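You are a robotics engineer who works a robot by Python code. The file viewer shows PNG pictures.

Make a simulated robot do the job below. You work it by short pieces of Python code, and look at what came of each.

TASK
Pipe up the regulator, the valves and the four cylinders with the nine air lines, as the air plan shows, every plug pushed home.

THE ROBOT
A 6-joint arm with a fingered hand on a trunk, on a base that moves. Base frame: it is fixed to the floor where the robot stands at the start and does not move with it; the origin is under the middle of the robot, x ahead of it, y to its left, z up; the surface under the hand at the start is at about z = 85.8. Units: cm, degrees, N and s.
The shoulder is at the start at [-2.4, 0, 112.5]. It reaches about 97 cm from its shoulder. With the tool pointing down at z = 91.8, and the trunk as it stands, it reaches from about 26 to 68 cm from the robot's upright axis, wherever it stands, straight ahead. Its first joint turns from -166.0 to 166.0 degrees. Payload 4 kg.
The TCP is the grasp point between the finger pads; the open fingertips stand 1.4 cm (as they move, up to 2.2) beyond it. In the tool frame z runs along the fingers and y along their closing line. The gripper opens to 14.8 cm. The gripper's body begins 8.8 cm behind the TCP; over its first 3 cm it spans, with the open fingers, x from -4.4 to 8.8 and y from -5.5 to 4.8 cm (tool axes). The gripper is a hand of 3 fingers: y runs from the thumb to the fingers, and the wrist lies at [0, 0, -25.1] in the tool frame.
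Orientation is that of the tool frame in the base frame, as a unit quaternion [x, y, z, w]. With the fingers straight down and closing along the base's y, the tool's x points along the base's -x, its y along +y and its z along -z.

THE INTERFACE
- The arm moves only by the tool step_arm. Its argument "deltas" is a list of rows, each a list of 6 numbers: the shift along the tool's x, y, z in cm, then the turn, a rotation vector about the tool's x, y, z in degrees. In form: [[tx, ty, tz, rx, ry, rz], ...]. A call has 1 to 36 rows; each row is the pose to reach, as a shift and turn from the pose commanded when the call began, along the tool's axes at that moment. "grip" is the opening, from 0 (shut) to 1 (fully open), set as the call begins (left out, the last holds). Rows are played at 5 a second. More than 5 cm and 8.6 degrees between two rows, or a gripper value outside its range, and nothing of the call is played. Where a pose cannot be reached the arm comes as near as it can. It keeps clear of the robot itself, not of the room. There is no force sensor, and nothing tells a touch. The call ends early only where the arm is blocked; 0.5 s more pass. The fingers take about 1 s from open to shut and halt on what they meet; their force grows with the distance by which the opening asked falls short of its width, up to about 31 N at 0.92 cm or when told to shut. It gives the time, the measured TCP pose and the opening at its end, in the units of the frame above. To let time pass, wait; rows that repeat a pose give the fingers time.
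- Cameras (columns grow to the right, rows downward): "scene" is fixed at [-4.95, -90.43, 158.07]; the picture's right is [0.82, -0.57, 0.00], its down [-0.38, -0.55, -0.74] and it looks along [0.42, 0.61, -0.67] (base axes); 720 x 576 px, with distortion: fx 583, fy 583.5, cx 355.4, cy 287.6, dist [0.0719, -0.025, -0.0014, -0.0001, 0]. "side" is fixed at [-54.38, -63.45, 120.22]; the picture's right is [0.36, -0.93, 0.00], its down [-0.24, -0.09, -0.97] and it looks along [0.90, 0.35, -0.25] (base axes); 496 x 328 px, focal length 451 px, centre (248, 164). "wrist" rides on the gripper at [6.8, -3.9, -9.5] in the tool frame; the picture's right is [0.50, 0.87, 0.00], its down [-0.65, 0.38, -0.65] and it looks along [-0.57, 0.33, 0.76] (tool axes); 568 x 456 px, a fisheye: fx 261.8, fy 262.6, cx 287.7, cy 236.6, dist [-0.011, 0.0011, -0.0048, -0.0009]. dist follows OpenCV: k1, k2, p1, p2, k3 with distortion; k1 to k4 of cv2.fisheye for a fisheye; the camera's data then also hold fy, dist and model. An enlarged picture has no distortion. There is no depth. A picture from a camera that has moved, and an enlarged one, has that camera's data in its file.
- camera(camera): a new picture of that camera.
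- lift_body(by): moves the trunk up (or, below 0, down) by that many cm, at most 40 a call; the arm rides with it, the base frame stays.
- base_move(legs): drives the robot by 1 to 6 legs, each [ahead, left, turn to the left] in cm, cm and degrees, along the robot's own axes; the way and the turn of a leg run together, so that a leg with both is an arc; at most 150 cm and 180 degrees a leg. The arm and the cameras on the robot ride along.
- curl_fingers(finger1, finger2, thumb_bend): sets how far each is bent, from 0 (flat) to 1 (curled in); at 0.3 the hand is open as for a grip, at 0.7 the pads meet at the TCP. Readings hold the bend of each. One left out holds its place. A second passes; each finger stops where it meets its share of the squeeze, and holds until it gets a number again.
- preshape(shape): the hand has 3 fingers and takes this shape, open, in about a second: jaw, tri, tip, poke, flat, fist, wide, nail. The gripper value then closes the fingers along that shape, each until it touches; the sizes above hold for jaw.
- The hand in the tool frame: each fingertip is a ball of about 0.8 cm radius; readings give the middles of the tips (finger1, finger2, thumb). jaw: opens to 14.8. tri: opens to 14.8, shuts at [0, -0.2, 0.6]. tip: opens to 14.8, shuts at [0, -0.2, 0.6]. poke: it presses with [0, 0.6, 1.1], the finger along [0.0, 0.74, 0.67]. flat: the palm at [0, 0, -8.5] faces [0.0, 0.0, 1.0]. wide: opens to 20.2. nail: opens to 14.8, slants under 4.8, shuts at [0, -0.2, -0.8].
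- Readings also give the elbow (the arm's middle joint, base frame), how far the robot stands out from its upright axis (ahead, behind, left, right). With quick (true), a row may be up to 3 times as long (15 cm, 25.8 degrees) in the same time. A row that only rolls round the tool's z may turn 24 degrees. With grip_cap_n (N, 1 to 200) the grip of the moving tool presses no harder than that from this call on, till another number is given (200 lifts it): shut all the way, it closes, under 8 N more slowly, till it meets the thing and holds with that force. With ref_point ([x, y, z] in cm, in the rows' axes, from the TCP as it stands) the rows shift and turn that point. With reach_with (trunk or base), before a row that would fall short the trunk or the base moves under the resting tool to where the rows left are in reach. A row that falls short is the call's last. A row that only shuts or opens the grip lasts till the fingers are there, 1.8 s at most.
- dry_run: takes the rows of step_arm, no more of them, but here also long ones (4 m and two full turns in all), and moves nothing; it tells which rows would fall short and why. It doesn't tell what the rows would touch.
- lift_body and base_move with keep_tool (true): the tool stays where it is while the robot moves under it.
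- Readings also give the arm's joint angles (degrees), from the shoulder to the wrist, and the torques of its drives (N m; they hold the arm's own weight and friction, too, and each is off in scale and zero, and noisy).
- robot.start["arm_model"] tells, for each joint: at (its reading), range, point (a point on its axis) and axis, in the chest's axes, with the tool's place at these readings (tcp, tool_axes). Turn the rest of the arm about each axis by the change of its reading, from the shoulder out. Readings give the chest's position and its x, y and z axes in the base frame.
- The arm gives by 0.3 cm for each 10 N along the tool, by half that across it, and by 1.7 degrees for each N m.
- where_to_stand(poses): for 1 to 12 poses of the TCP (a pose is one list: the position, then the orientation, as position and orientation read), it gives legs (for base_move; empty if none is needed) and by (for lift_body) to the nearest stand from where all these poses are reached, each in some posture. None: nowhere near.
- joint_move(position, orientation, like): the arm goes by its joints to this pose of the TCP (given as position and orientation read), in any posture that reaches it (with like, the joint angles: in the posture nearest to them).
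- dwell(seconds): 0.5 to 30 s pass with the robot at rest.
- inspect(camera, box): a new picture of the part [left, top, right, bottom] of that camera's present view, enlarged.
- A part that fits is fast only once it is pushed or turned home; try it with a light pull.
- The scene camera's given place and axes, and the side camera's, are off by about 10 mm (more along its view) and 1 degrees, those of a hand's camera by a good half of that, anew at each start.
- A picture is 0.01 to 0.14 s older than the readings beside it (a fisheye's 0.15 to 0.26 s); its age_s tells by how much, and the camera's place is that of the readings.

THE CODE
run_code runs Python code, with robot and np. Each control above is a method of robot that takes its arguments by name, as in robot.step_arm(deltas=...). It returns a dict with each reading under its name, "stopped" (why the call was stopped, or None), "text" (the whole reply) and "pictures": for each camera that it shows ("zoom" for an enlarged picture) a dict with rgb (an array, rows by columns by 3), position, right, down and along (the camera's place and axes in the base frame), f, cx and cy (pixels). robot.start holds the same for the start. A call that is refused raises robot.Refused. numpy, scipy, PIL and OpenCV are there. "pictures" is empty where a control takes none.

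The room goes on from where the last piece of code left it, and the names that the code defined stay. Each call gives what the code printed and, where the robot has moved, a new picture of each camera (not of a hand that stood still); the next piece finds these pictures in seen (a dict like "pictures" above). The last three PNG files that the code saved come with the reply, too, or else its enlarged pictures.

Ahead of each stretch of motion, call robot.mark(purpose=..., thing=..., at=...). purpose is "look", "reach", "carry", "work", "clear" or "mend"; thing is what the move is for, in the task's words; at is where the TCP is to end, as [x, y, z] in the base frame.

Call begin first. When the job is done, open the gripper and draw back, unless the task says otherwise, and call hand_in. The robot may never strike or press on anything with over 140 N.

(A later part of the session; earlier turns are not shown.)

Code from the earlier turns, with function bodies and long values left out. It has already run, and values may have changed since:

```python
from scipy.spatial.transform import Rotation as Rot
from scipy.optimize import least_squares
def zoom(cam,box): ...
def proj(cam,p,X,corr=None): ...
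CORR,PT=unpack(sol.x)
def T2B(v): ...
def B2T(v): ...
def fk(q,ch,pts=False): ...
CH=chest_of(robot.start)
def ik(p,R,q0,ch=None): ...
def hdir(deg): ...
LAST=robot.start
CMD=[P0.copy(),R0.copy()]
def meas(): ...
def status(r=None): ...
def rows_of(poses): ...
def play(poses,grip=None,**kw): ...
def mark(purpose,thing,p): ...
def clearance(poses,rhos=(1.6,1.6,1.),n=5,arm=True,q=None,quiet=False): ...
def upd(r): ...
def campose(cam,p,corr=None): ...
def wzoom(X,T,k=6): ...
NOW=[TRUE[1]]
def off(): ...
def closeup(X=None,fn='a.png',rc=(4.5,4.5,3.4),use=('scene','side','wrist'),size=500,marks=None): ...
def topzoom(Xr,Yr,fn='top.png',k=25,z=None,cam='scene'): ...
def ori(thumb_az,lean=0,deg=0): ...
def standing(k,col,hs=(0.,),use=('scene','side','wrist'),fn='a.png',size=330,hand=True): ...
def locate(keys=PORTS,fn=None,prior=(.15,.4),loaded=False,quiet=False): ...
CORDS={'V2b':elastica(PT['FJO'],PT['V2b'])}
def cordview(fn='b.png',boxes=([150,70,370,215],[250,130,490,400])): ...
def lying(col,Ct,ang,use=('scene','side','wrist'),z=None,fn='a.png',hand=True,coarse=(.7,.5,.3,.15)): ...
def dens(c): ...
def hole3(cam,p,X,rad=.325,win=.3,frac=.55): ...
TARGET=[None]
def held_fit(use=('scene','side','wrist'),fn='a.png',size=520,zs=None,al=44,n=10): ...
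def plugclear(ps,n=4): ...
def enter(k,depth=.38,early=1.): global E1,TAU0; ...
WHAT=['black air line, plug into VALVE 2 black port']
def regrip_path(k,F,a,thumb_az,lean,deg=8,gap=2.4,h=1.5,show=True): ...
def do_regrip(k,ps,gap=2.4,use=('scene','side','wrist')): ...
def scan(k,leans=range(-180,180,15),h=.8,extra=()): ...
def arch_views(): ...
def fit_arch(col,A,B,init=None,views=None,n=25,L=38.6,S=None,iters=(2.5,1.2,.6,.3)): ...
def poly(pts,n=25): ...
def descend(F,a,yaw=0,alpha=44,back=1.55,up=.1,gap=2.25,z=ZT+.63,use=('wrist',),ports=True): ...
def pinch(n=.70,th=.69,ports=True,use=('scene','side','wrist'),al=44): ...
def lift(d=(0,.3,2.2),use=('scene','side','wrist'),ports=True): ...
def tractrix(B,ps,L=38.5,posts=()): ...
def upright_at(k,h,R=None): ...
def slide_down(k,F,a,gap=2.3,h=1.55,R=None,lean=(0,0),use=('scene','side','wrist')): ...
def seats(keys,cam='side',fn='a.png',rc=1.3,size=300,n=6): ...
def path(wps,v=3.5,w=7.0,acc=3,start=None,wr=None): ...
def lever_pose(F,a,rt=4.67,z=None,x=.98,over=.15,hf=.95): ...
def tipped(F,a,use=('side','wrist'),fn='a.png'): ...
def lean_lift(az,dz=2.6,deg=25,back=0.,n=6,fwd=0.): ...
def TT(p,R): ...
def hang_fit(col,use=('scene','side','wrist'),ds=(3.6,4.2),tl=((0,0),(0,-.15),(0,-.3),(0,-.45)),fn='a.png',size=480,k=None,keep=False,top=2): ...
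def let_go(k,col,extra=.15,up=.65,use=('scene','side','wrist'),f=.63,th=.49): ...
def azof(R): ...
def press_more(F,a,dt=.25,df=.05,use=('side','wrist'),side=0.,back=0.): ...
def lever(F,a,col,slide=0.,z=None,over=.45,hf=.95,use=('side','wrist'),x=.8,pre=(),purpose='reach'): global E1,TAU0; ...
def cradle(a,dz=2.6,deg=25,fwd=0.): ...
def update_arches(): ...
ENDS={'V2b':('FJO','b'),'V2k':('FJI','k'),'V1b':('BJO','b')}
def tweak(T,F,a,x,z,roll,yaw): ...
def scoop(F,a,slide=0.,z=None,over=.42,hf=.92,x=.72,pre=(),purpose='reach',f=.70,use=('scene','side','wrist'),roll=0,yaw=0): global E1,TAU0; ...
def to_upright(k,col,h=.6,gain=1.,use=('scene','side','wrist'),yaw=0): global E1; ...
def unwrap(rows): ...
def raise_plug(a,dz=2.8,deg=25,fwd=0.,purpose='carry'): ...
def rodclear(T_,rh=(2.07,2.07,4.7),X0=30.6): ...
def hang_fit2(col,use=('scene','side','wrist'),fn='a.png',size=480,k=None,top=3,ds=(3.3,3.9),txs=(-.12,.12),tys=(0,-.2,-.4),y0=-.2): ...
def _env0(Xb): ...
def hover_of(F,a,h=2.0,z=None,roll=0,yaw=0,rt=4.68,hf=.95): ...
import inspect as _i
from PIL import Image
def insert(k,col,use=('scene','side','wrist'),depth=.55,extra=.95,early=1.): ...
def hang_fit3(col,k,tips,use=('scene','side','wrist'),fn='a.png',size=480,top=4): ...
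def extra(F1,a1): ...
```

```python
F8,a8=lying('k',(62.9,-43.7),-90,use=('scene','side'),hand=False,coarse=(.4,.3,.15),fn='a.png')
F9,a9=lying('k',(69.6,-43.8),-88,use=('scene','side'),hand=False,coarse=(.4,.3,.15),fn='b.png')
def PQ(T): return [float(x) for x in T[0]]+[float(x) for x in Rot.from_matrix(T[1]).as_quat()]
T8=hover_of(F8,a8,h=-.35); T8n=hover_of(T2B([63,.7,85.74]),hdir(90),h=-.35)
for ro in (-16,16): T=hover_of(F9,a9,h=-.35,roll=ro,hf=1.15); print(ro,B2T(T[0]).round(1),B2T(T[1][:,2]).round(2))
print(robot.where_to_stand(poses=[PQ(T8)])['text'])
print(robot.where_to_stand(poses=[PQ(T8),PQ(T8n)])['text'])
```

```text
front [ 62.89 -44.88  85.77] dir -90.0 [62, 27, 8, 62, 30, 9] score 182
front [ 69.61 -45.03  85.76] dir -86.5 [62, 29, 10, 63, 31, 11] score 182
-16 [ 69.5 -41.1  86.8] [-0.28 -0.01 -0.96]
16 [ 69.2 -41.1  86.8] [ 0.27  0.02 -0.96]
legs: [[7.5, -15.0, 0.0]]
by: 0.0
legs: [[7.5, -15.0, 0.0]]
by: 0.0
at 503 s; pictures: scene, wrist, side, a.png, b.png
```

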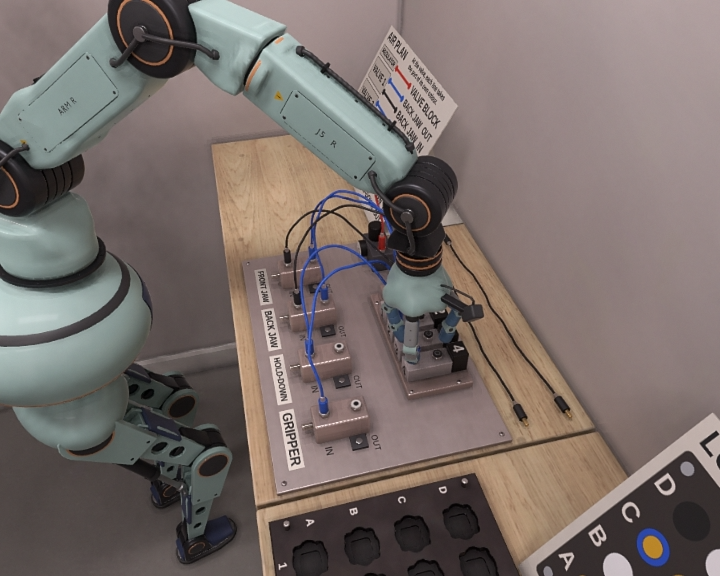

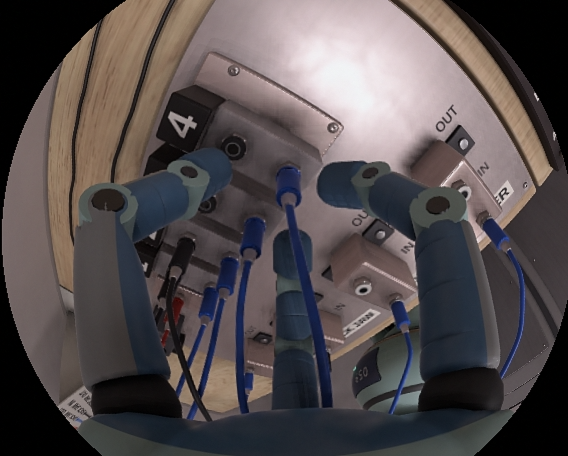

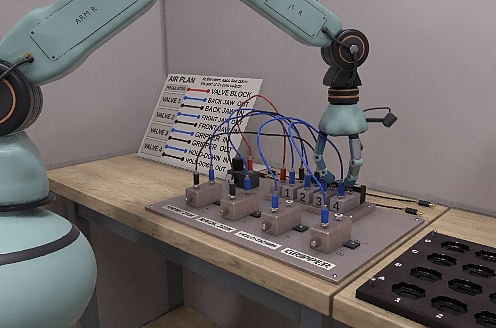

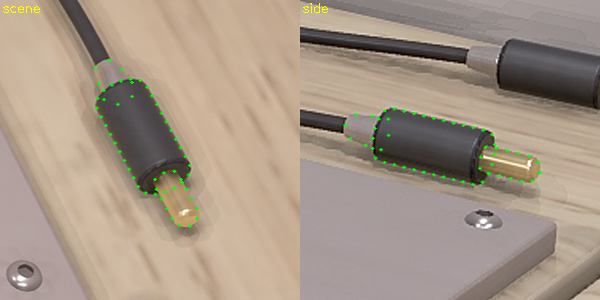

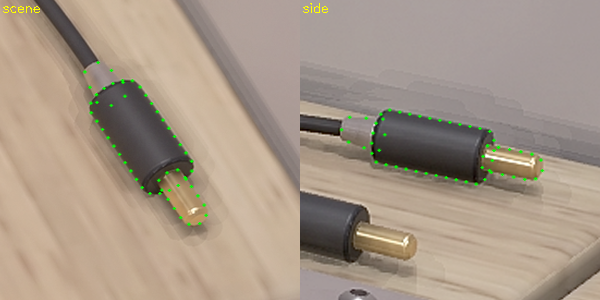

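```python
ps_=robot.camera(camera='scene')['pictures']['scene']; pd_=robot.camera(camera='side')['pictures']['side']
def backp(cam,p,uv,z):
    s=least_squares(lambda x:proj(cam,p,np.array([[x[0],x[1],z]]))[0]-np.array(uv),[20.,-20.]); return B2T(np.array([*s.x,z])).round(1)
for nm,uv,zs in [('R toe',(237,530),(3,)),('R heel',(178,555),(3,)),('R knee front',(232,458),(35,45,55)),('L knee front',(197,403),(35,45,55)),('belly right',(152,312),(85,92,100))]:
    print(nm,[backp('scene',ps_,uv,z) for z in zs])
for nm,uv,zs in [('belly right',(97,265),(85,90,95))]: print(nm,[backp('side',pd_,uv,z) for z in zs])
z1=zoom('scene',[60,340,340,576]); z2=zoom('side',[0,170,496,328])
Image.fromarray(z1['rgb']).resize((1000,800)).save('a.png'); Image.fromarray(np.clip(pd_['rgb']*1.8,0,255).astype(np.uint8)).resize((1240,820)).save('b.png')
print(B2T(np.array([0,0,0.])), B2T(np.array([-2.4,0,112.5])))
```

```text
R toe [array([11.9, -9.1,  3. ])]
R heel [array([ -3.6, -11.8,   3. ])]
R knee front [array([15.5, -7.7, 35. ]), array([ 16.5, -14.3,  45. ]), array([ 17.5, -20.8,  55. ])]
L knee front [array([ 8. , 10.5, 35. ]), array([ 9.7,  2.5, 45. ]), array([11.3, -5.5, 55. ])]
belly right [array([ 9.1, -7.2, 85. ]), array([ 10.9, -14.9,  92. ]), array([ 13. , -23.7, 100. ])]
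belly right [array([  5.1, -14. ,  85. ]), array([  0.4, -23.2,  90. ]), array([ -4.4, -32.4,  95. ])]
[0. 0. 0.] [ -2.239  -0.865 112.5  ]
at 503 s; pictures: a.png, b.png
```

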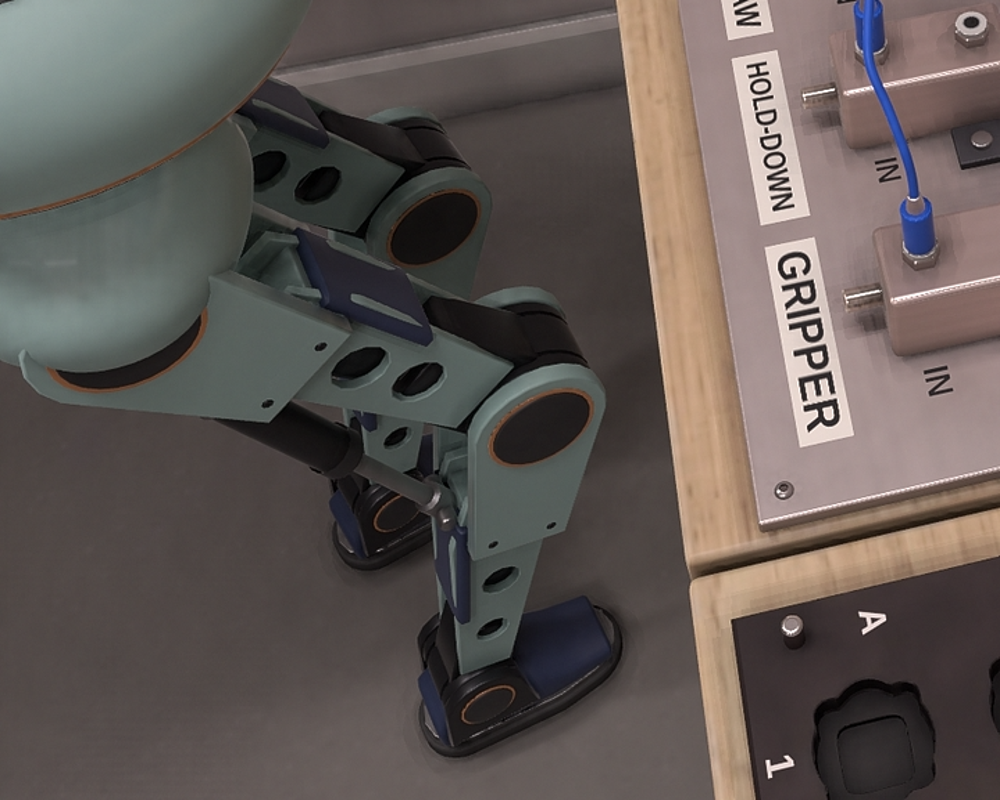

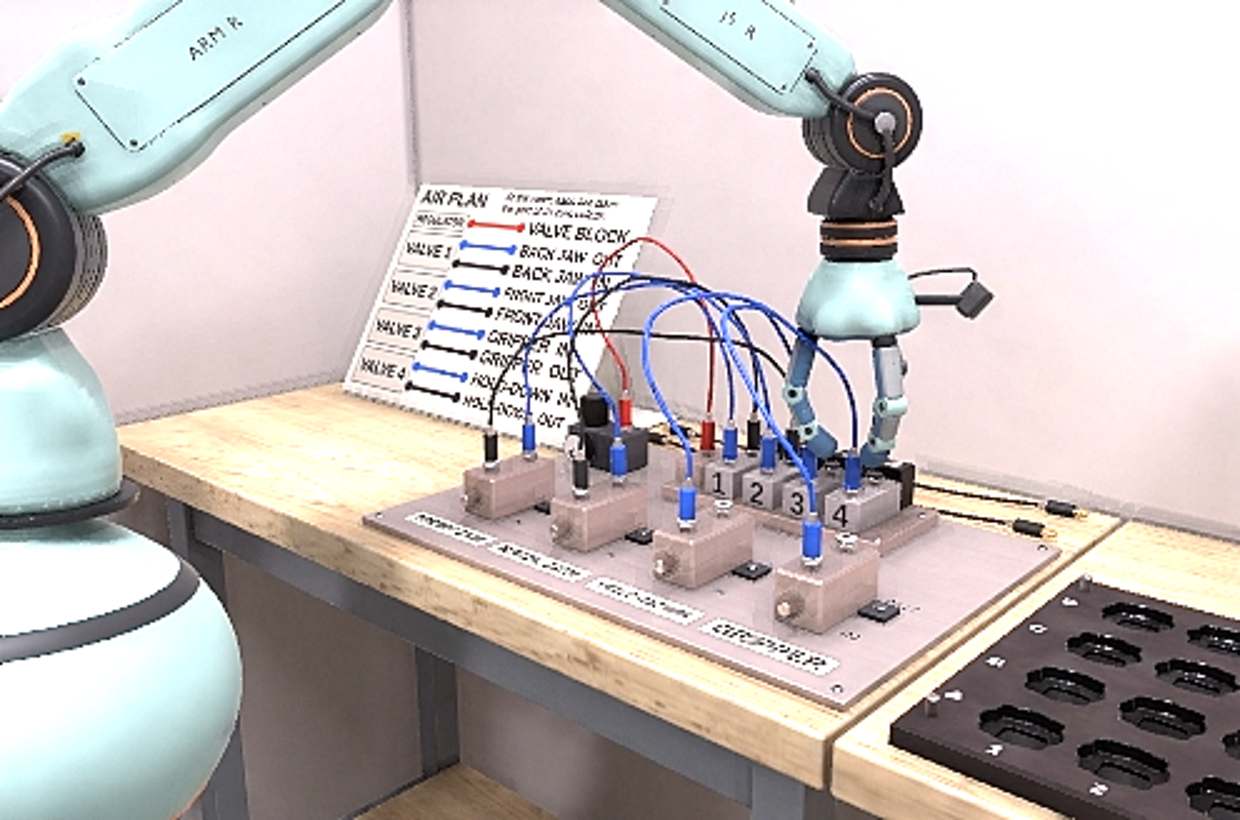

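```python
CH0=CH
def test_stand(d):
    ch=(CH0[0]+T2B([d[0],d[1],0]),CH0[1]); out=[]
    P={'L8S':hover_of(F8,a8,h=-.35),'L9S':hover_of(F9,a9,h=-.35,roll=16,hf=1.15),'L8N':hover_of(T2B([63,.7,85.74]),hdir(90),h=-.35),'L9N':hover_of(T2B([66.8,-1,85.74]),hdir(82),h=-.35,roll=-13,hf=1.1),
       'L8Sup':TT((62.9,-41,90),ori(-90,90,28)),'L8Nup':TT((63,-3.3,90),ori(90,-90,28)),'high':TT((56,-24,115),ori(130)),'V3k':TT((53.1,-29.7,95),ori(-105,-105,15)),'GRO':TT((38.8,-39.9,95),ori(215,215,8)),'HDO':TT((38.8,-28.7,95),ori(160,160,8))}
    for k,(p,R) in P.items():
        t=B2T(p-ch[0]); q1=20.7-np.degrees(np.arctan2(t[1],t[0])); y=B2T(-R[:,1]); az=np.degrees(np.arctan2(y[1],y[0]))
        q,e=ik(p,R,np.array([q1,45,0,65,0,60,np.clip((200.7-az-q1+180)%360-180,-170,170)]),ch); print(k,q.round(0),'%.2f'%e)
test_stand((4,-21))
```

```text
L8S [  38.   52.    0.   69.    4.   53. -109.] 0.00
L9S [  39.   53.    0.   69.   17.   39. -123.] 0.00
L8N [  5.  50.   0.  69.   3.  53. 104.] 0.00
L9N [  4.  47.   0.  76.  -8.  37. 121.] 0.00
L8Sup [ 28.  48.   0.  76. -32.  51. -76.] 0.00
L8Nup [15. 47.  0. 75. 38. 53. 72.] 0.00
high [25. 19.  0. 78.  3. 76. 45.] 0.00
V3k [  38.   29.    0.  100.   27.   48. -110.] 0.00
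GRO [ 53.  16.   0. 125.  25.  34. -87.] 0.00
HDO [ 32.   9.   0. 134.   7.  23.   4.] 0.00
at 503 s; pictures: none, as the robot has not moved
```

```python
wps=[TT((50.6,-34.6,98.3),ori(4)),TT((53.2,-35.5,102.3),ori(20,150,2)),TT((55.2,-36.6,104.5),ori(65,150,4))]
ps=path(wps,v=2.6,w=8.2,acc=3); clearance(ps,(2.2,2.2,4.6),n=6)
print(robot.dry_run(deltas=rows_of(ps))['text'][:200])
mark('clear',WHAT[0],ps[-1][0]); play(ps); status()
ENDS['V4b']=('HDI','b'); CORDS['V4b']=fit_arch('b','HDI','V4b',init=T2B(np.array([[np.interp(t,np.linspace(0,1,9),c) for c in np.array([(34.25,-28.7,94),(33.6,-27.3,98.6),(33.8,-25,102.8),(36,-23.5,106.5),(40,-24,108),(44,-27,107),(47,-30.5,104),(49,-33,99),(49.5,-33.9,94.1)]).T] for t in np.linspace(0,1,25)]))); update_arches(); cordview(); print(B2T(CORDS['V4b'])[::3].round(1)); print(B2T(CORDS['V3b'])[::3].round(1))
```

```text
12 rows; clear: [(0.84, 'plugV4b', 'f1_0', 0), (1.02, 'cordV3b', 'f1_9', 1), (1.48, 'plugV3b', 'f1_2', 0), (2.96, 'portV4b', 'f1_0', 0), (2.96, 'portV4k', 'f2_0', 0), (2.97, 'sol', 'f2_0', 0)]
   ik err 0.00 qmin [55. 42.  0. 52.  6. 56. 80.] qmax [ 55.  46.   0.  77.   7.  74. 141.] max step 8.0 end [55. 46.  0. 52.  7. 73. 80.]
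every row is in reach
fingertips at the last pose, as now bent (base frame): [[38.9, -56.1, 104.0], [36.2, -53.5, 103.8], [41.6, -50.9, 103.9]]
t 505.9 stopped None TCP(table) [ 55.22 -36.49 104.31] err [ 0.02  0.11 -0.19] [0.16 0.09 0.19] gap 4.5 bend [0.63, 0.63, 0.49]
   tips [[1.91, 1.0, 0.61], [-1.74, 1.06, 0.63], [0.01, -4.73, 0.61]] q [54.9, 46.4, 0.0, 51.7, 6.9, 73.8, 79.9] tau [2.04, -24.85, -0.14, -5.38, 0.17, -0.16, 0.02]
[[ 34.2 -28.7  94. ]
 [ 34.6 -27.   98.4]
 [ 35.9 -23.9 101.7]
 [ 39.2 -22.1 104.5]
 [ 43.6 -23.3 105.9]
 [ 47.  -26.5 105.1]
 [ 48.6 -30.2 102.6]
 [ 49.3 -33.2  98.9]
 [ 49.5 -33.9  94.1]]
[[ 34.3 -39.9  94. ]
 [ 33.5 -38.3  98.4]
 [ 34.  -34.8 101.7]
 [ 35.5 -31.3 104.6]
 [ 39.  -28.6 106.2]
 [ 43.7 -27.6 106. ]
 [ 47.5 -27.6 103.3]
 [ 49.  -28.9  98.9]
 [ 49.5 -29.7  94.1]]
at 506 s; pictures: scene, wrist, side, b.png
```

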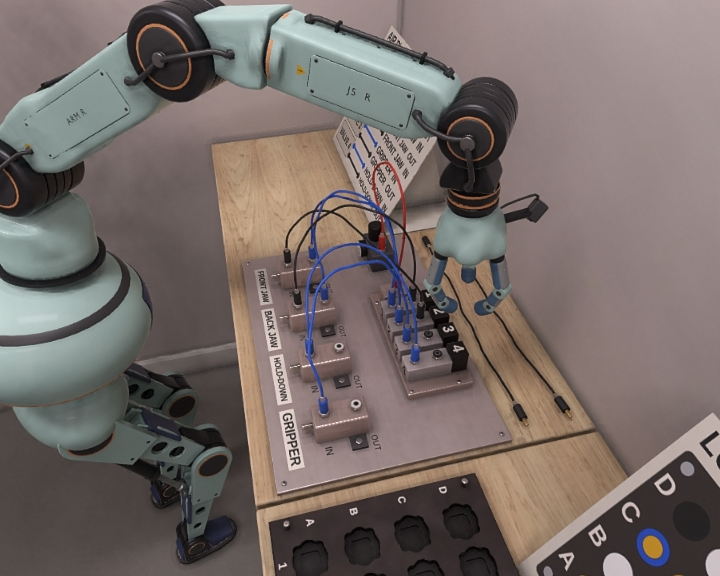

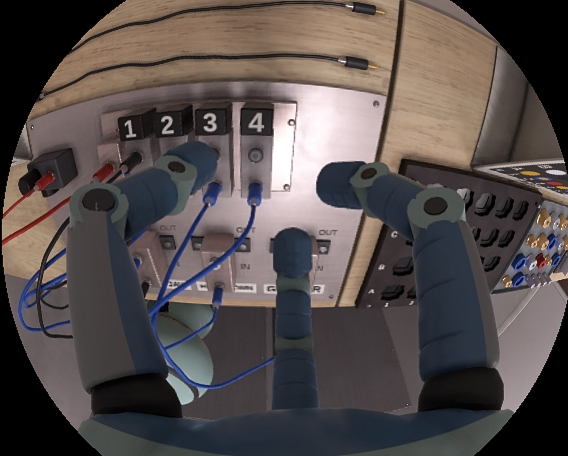

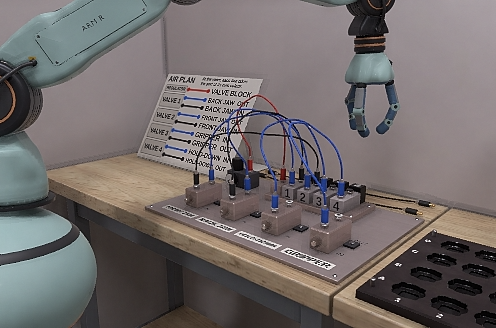

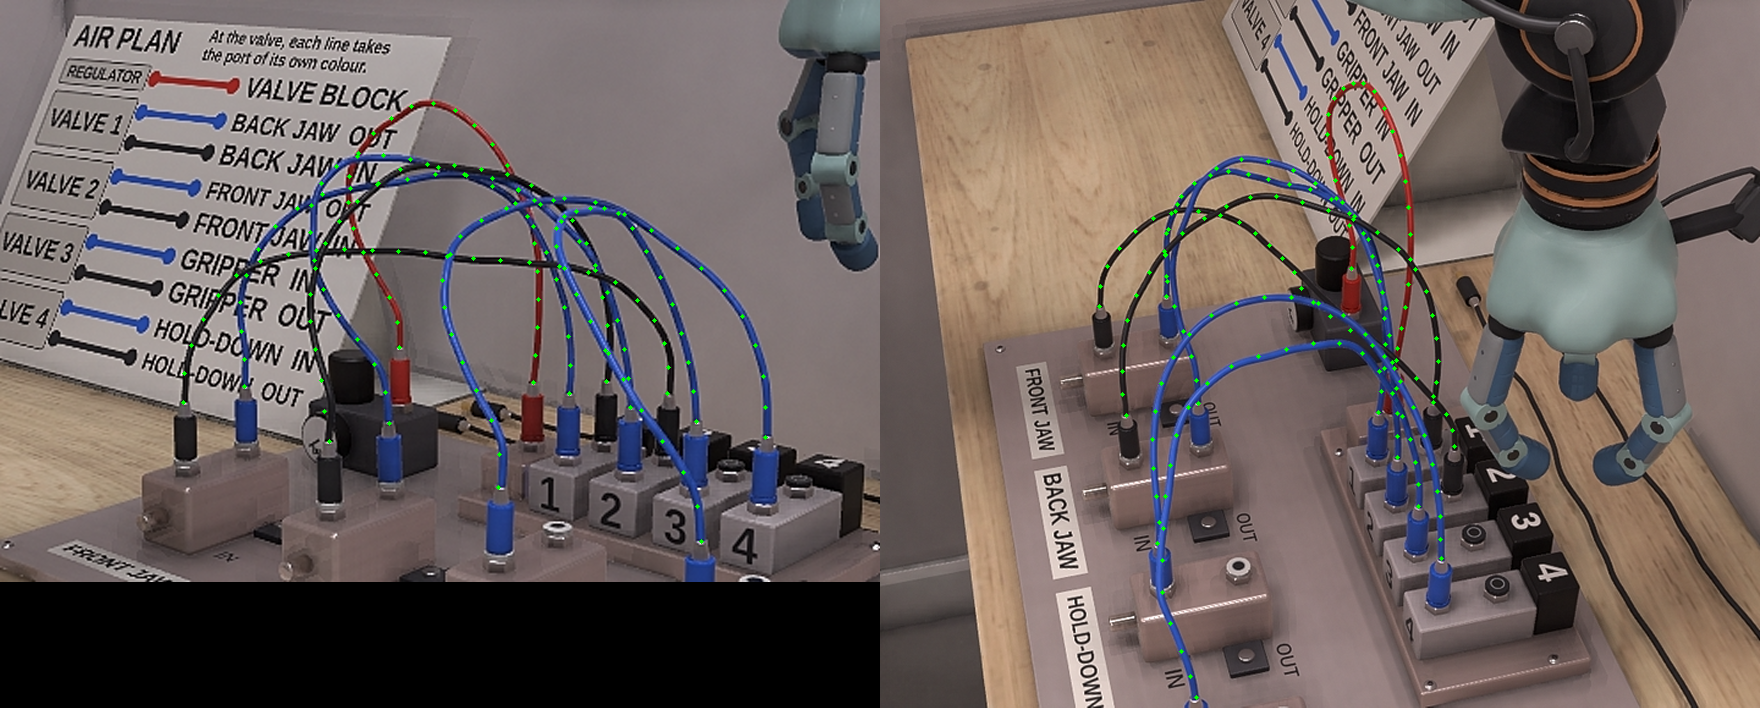

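```python
E1=off(); NOW[0]=(CMD[0]+E1[0],E1[1]@CMD[1]); TARGET[0]=None; Tb=locate()
d=T2B([4,-21,0]); print(d)
WHAT[0]='first plug of the black line for VALVE 3'; mark('reach',WHAT[0],CMD[0])
r=upd(robot.base_move(legs=[[float(d[0]),float(d[1]),0.]],keep_tool=True)); print(r['text'])
```

```text
located by 0 ports: true-cmd [ 0.02  0.11 -0.19] [0.16 0.09 0.19] res None
[ -3.838 -21.03    0.   ]
time_s: 511.1
position: [38.24, -54.32, 104.39]
orientation: [0.919, -0.393, 0.03, 0.015]
finger_gap: 4.5
shape: fingers
bend: [0.63, 0.63, 0.49]
fingertips: [[1.91, 1.0, 0.61], [-1.74, 1.06, 0.63], [0.01, -4.73, 0.61]]
joint angles: [37.8, 23.7, 0.0, 89.7, 4.7, 56.9, 96.3]
joint torques: [0.44, -18.61, -0.35, -5.24, 0.12, -0.09, -0.03]
elbow: [12.54, -32.84, 143.11]
trunk travel left (down, up): [-27.5, 4.2]
robot x, y, heading: [-4.0, -21.15, -0.0]
stands out: [52.2, 27.8, 35.6, 39.1]
chest position: [-9.36, -21.45, 112.94]
chest axes: [[0.9912, 0.0, -0.1322], [0.0, 1.0, 0.0002], [0.1322, -0.0002, 0.9912]]
at 511 s; pictures: scene, wrist, side, 3107_zoom.png, 3108_zoom.png, 3110_zoom.png
```

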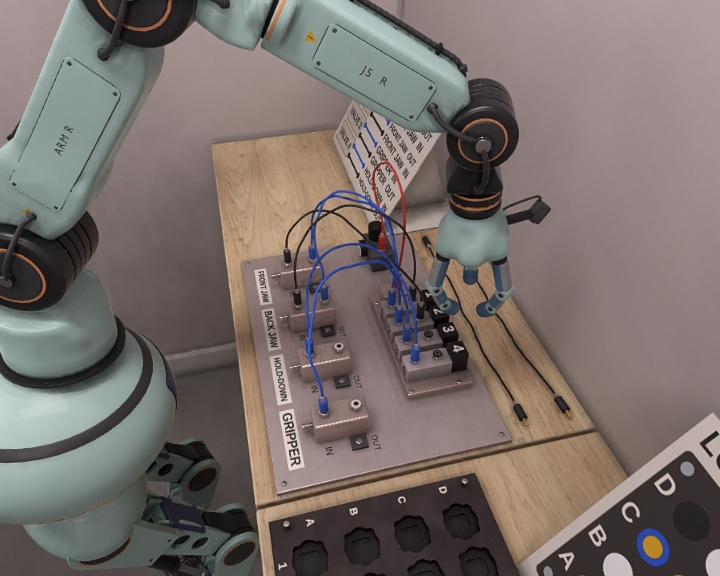

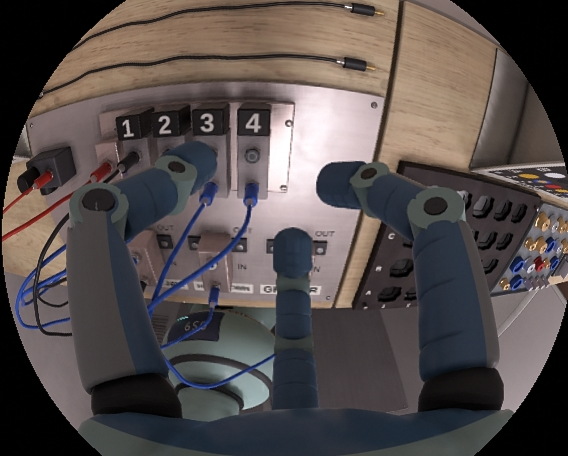

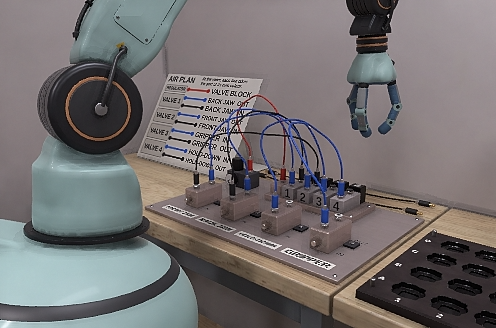

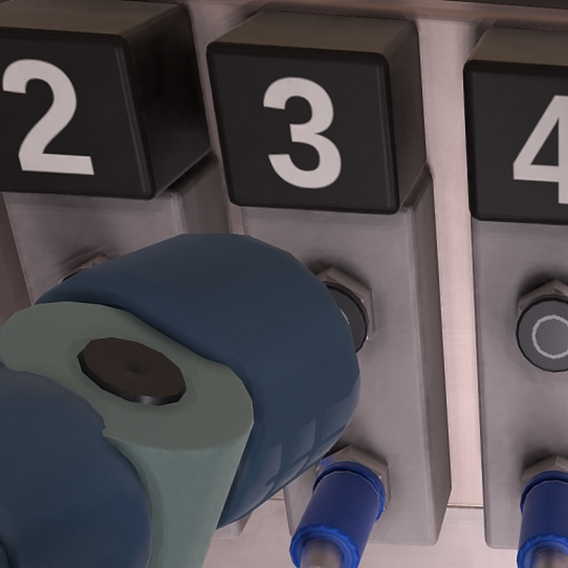

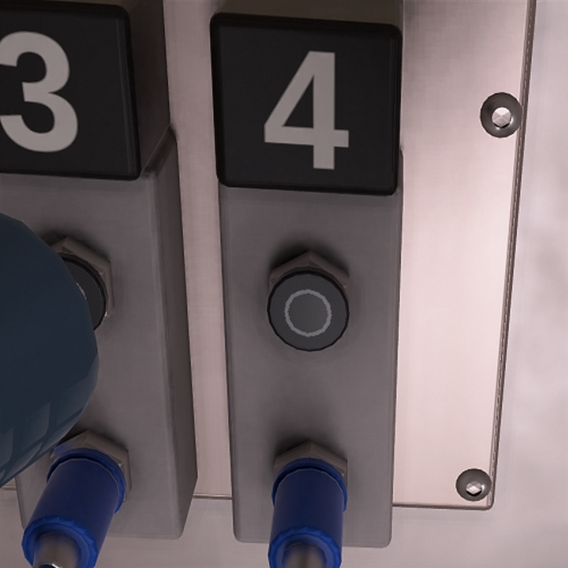

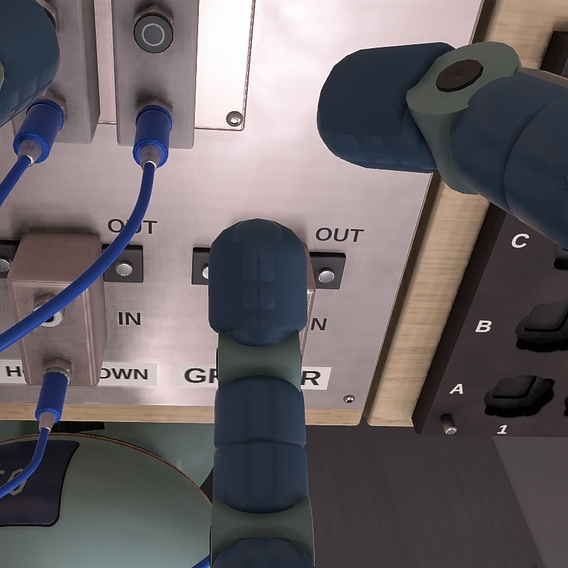

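```python
print('meas-cmd',B2T(meas()[0]-CMD[0]).round(2),np.degrees(B2T(Rot.from_matrix(meas()[1]@CMD[1].T).as_rotvec())).round(2))
CMD[0],CMD[1]=meas(); E1=(np.zeros(3),np.eye(3)); NOW[0]=meas()
CH=(np.array(LAST['chest position']),np.array(LAST['chest axes']).T)
pf,Rf=fk(np.array(LAST['joint angles']),CH); print('fk',B2T(pf-CMD[0]).round(2))
p=wzoom(PT['V4k'],NOW[0]); c,s=hole3('wrist',p,PT['V4k']); print(c,s,proj('wrist',p,PT['V4k'])[0],p['f']/np.linalg.norm(PT['V4k']-campose('wrist',p)[0]))
for use in (('wrist',),('scene','side')): 
    standing('V4b','b',(0.,),use,fn=None); lying('k',(62.9,-43.7),-90,use=use,coarse=(.4,.3,.15),fn=None)
tips=NOW[0][0]+np.array(LAST['fingertips'])@NOW[0][1].T
closeup(NOW[0][0],rc=(7,7,5),use=('scene','side'),marks=tips,size=600)
```

```text
meas-cmd [ 0.05 -0.28 -0.11] [ 0.17  0.08 -0.18]
fk [ 0.05 -0.09  0.05]
[312.734 317.072] 0.46468327619977795 [303.846 312.514] 54.224998775928064
V4b face - port [-0.01 -0.17 -0.1 ] axis [ 0.04   0.011 -0.999] [60, 0, 0] score 51
front [ 62.77 -45.03  85.74] dir -90.1 [59, 30, 8] score 80
V4b face - port [-0.02 -0.09 -0.06] axis [-0.02  -0.044 -0.999] [62, 0, 5, 62, 0, 11] score 96
front [ 62.89 -44.88  85.77] dir -90.0 [62, 27, 6, 62, 30, 10] score 180
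at 511 s; pictures: a.png
```

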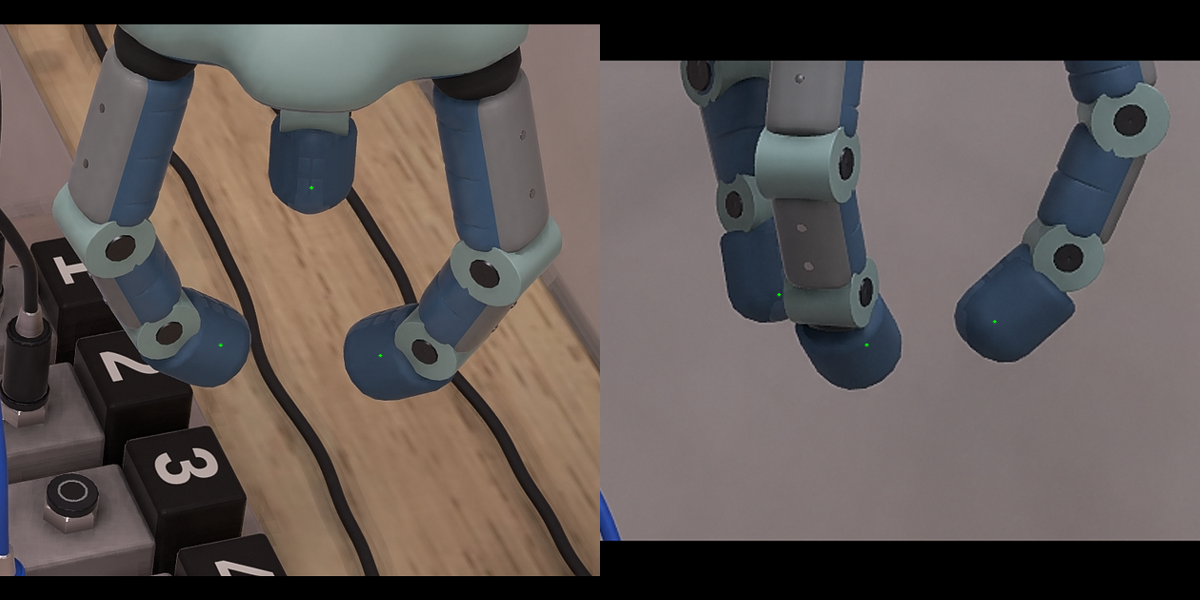

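```python
Hv=hover_of(F8,a8,h=1.8); print(B2T(Hv[0]).round(2))
wps=[TT((58.5,-39,102.5),ori(120,150,2)),TT((61.5,-41,99),ori(185)),TT((62.8,-41.3,94.5),ori(240)),TT((62.9,-41.1,91),ori(264)),Hv]
ps=path(wps,v=3,w=8.4,acc=2); clearance(ps,(2.2,2.2,4.6),n=7)
clearance([hover_of(F8,a8,h=-.35)],(2.2,2.2,4.6),n=5,q=np.array([38,52,0,69,4,53,-109]))
print(robot.dry_run(deltas=unwrap(rows_of(ps)))['text'][:100])
```

```text
[ 62.89 -40.93  88.83]
27 rows; clear: [(1.78, 'sol', 'f0_7', 26), (1.8, 'board', 'f0_0', 26), (2.28, 'table', 'f0_0', 26), (3.91, 'valves', 'f0_7', 26), (4.59, 'wall', 'forearm', 24), (5.46, 'portV4k', 'f0_8', 26), (6.07, 'cordV4b', 'f1_1', 0)]
   ik err 0.00 qmin [  38.   24.    0.   67.    3.   55. -108.] qmax [40. 50.  0. 90.  6. 64. 95.] max step 9.0 end [  38.   50.    0.   69.    3.   55. -108.]
1 rows; clear: [(0.13, 'table', 'f0_0', 0), (0.21, 'board', 'f0_1', 0), (1.4, 'sol', 'f0_8', 0), (3.19, 'valves', 'f0_8', 0), (4.61, 'wall', 'forearm', 0)]
   ik err 0.00 qmin [  38.   52.    0.   69.    4.   53. -108.] qmax [  38.   52.    0.   69.    4.   53. -108.] max step 0 end [  38.   52.    0.   69.    4.   53. -108.]
every row is in reach
fingertips at the last pose, as now bent (base frame): [[42.6, -59.3, 88.2], [
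at 511 s; pictures: scene, wrist, side
```

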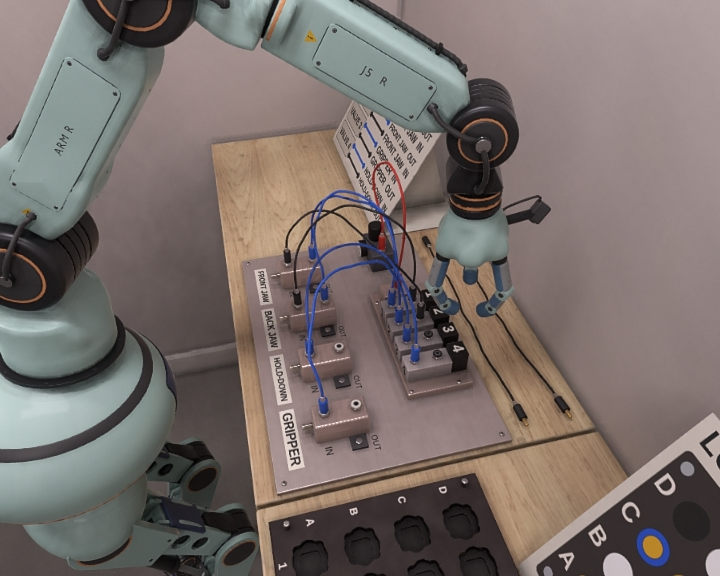

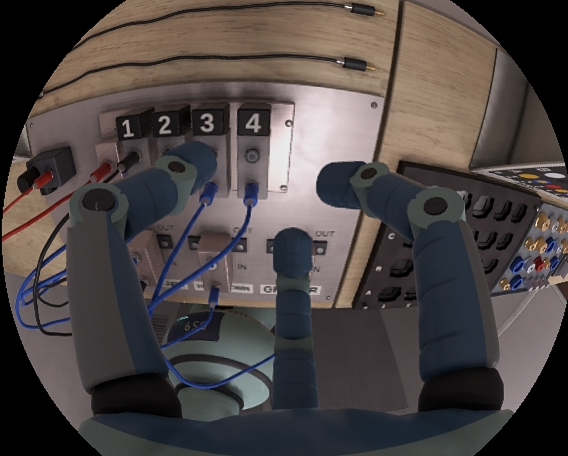

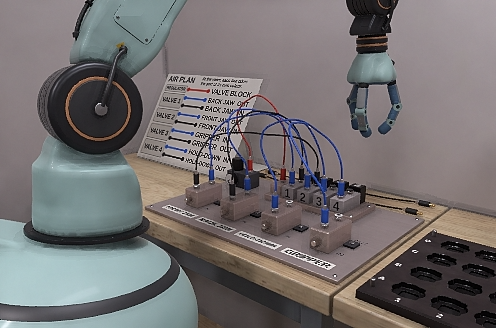

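```python
mark('reach',WHAT[0],Hv[0]); play(ps+ps[-1:]*2); status(); E1=off(); NOW[0]=(CMD[0]+E1[0],E1[1]@CMD[1]); TARGET[0]=None; locate()
Fw_,aw_=lying('k',(62.9,-43.7),-90,use=('wrist',),coarse=(.3,.2,.15),fn=None)
F8,a8=lying('k',(62.9,-43.7),-90,coarse=(.2,.15))
```

```text
t 517.0 stopped None TCP(table) [ 63.   -40.93  88.95] err [ 0.11 -0.    0.12] [0.24 0.04 0.04] gap 4.5 bend [0.63, 0.63, 0.49]
   tips [[1.91, 1.0, 0.61], [-1.74, 1.06, 0.63], [0.01, -4.73, 0.61]] q [37.9, 49.8, 0.0, 68.8, 3.9, 54.9, -108.9] tau [0.98, -24.79, -0.27, -4.62, 0.02, -0.13, 0.02]
located by 1 ports: true-cmd [0.05 0.05 0.23] [0.32 0.15 0.03] res 0.0
front [ 62.96 -44.99  85.75] dir -90.1 [63, 25, 15] score 87
front [ 62.96 -44.92  85.75] dir -90.0 [43, 27, 8, 62, 30, 10, 63, 27, 13] score 166
at 517 s; pictures: scene, wrist, side, a.png
```

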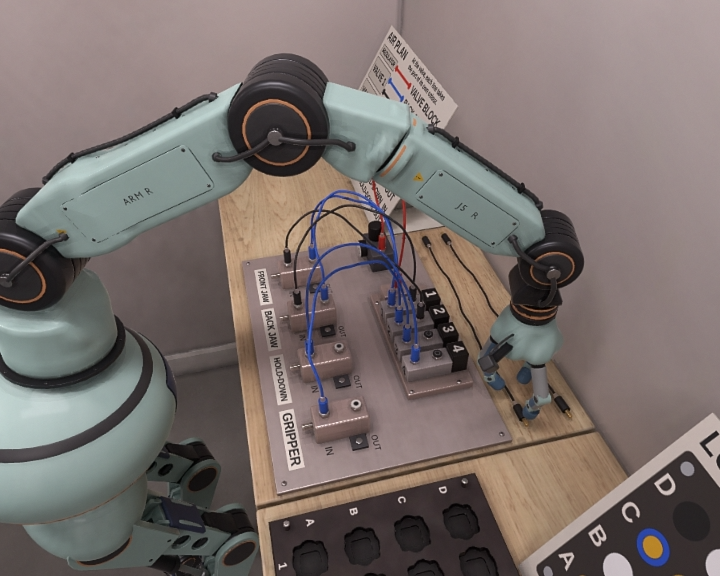

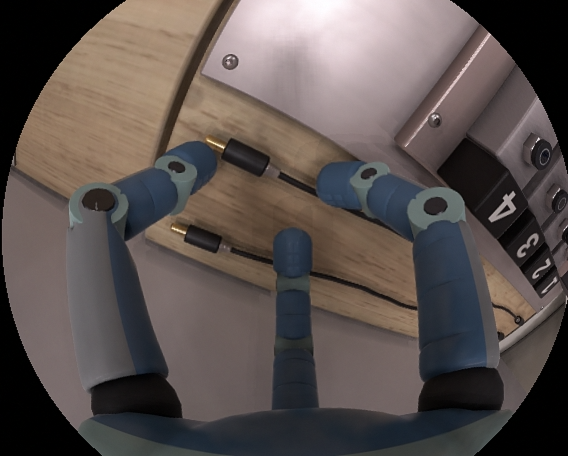

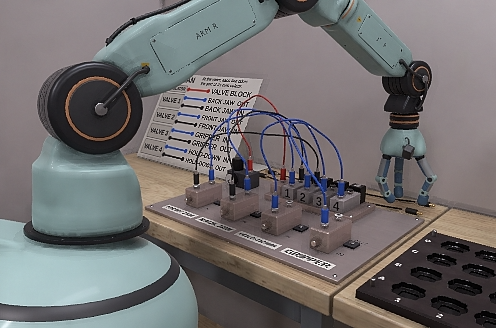

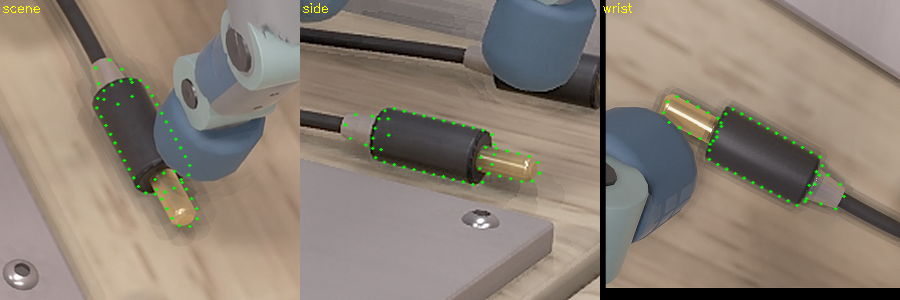

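```python
NOW[0]=(NOW[0][0]+T2B([-.05,.1,-.07]),NOW[0][1]); F8,a8=lying('k',(62.9,-43.7),-90,coarse=(.2,.15),fn=None)
F,a=scoop(F8,a8,over=.42,x=.72)
```

```text
front [ 62.88 -44.88  85.76] dir -89.8 [43, 28, 9, 63, 31, 8, 63, 25, 15] score 234
pressed [[1.91, 1.0, 0.61], [-1.74, 1.06, 0.63], [0.01, -4.73, 0.61]]
force [ 0.6 -0.9  2. ] [[0.68, 0.43, 0.56], [-0.71, 0.35, 0.62], [0.03, -4.78, 0.56]]
  133 [48, 0, 12, 56, 4, 13, 60, 2, 15] [ 62.85 -44.82  85.79] pitch 14.6
tips along [-4.23 -4.14  0.78] side [ 0.61 -0.78 -0.07] up [-0.86 -0.9   0.58] z [86.02 85.96 86.15]
at 520 s; pictures: scene, wrist, side, a.png
```

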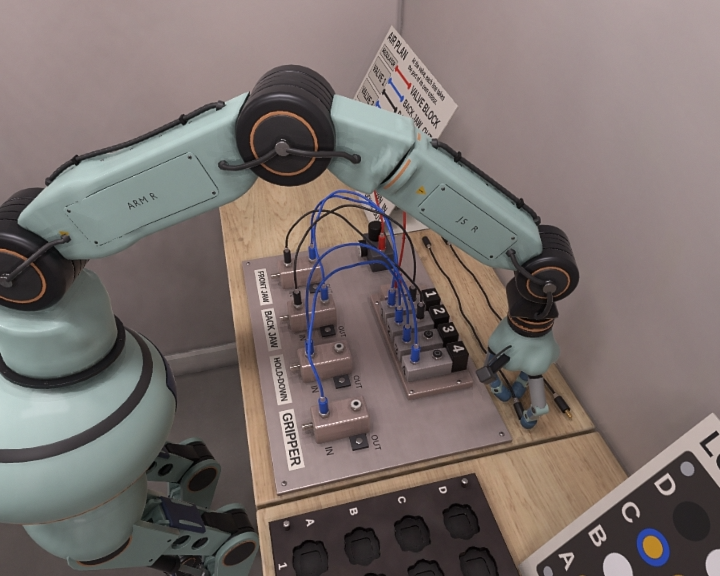

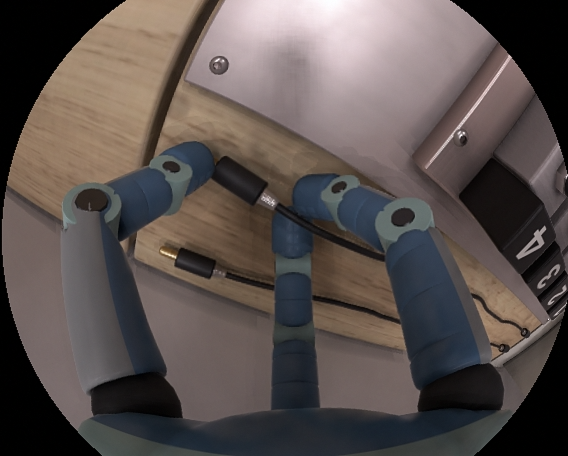

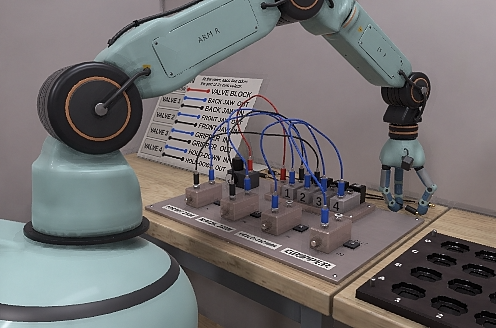

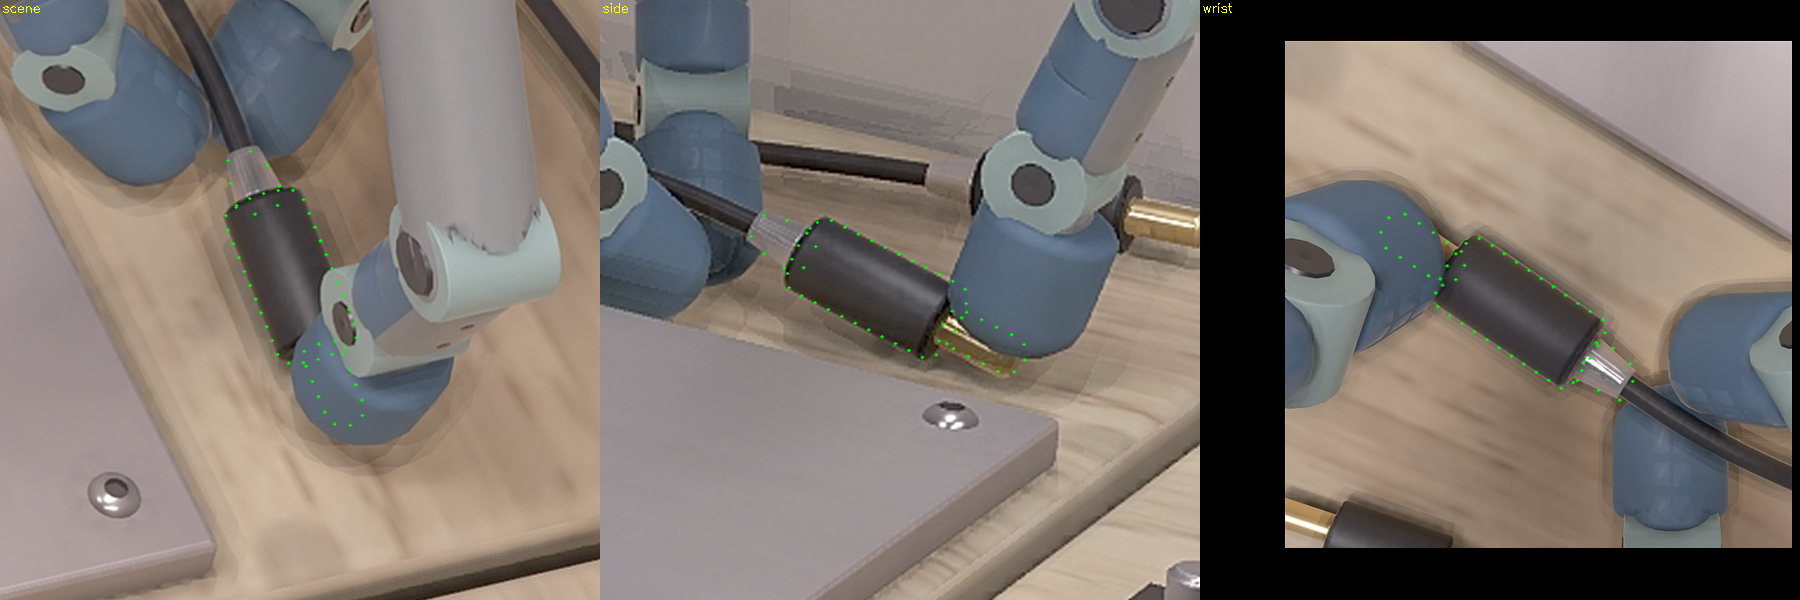

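```python
b,q=clearance(lean_lift(-90,3.2,28),(.9,.9,4.7),n=4)
if b['sol'][0]>.6: raise_plug(hdir(-90),dz=3.2,deg=28)
```

```text
6 rows; clear: [(0.31, 'table', 'f0_0', 0), (0.88, 'board', 'f0_3', 0), (1.06, 'sol', 'f0_8', 4), (4.06, 'valves', 'f0_8', 4)]
   ik err 0.00 qmin [  27.   48.    0.   69.  -34.   49. -109.] qmax [ 38.  51.   0.  76.   4.  53. -74.] max step 11.0 end [ 27.  48.   0.  76. -34.  51. -74.]
[[0.68, 0.43, 0.56], [-0.66, 0.44, 0.65], [0.0, -4.64, 0.56]] [27.4, 47.4, 0.0, 76.5, -34.2, 50.9, -73.8]
at 522 s; pictures: scene, wrist, side, a.png
```

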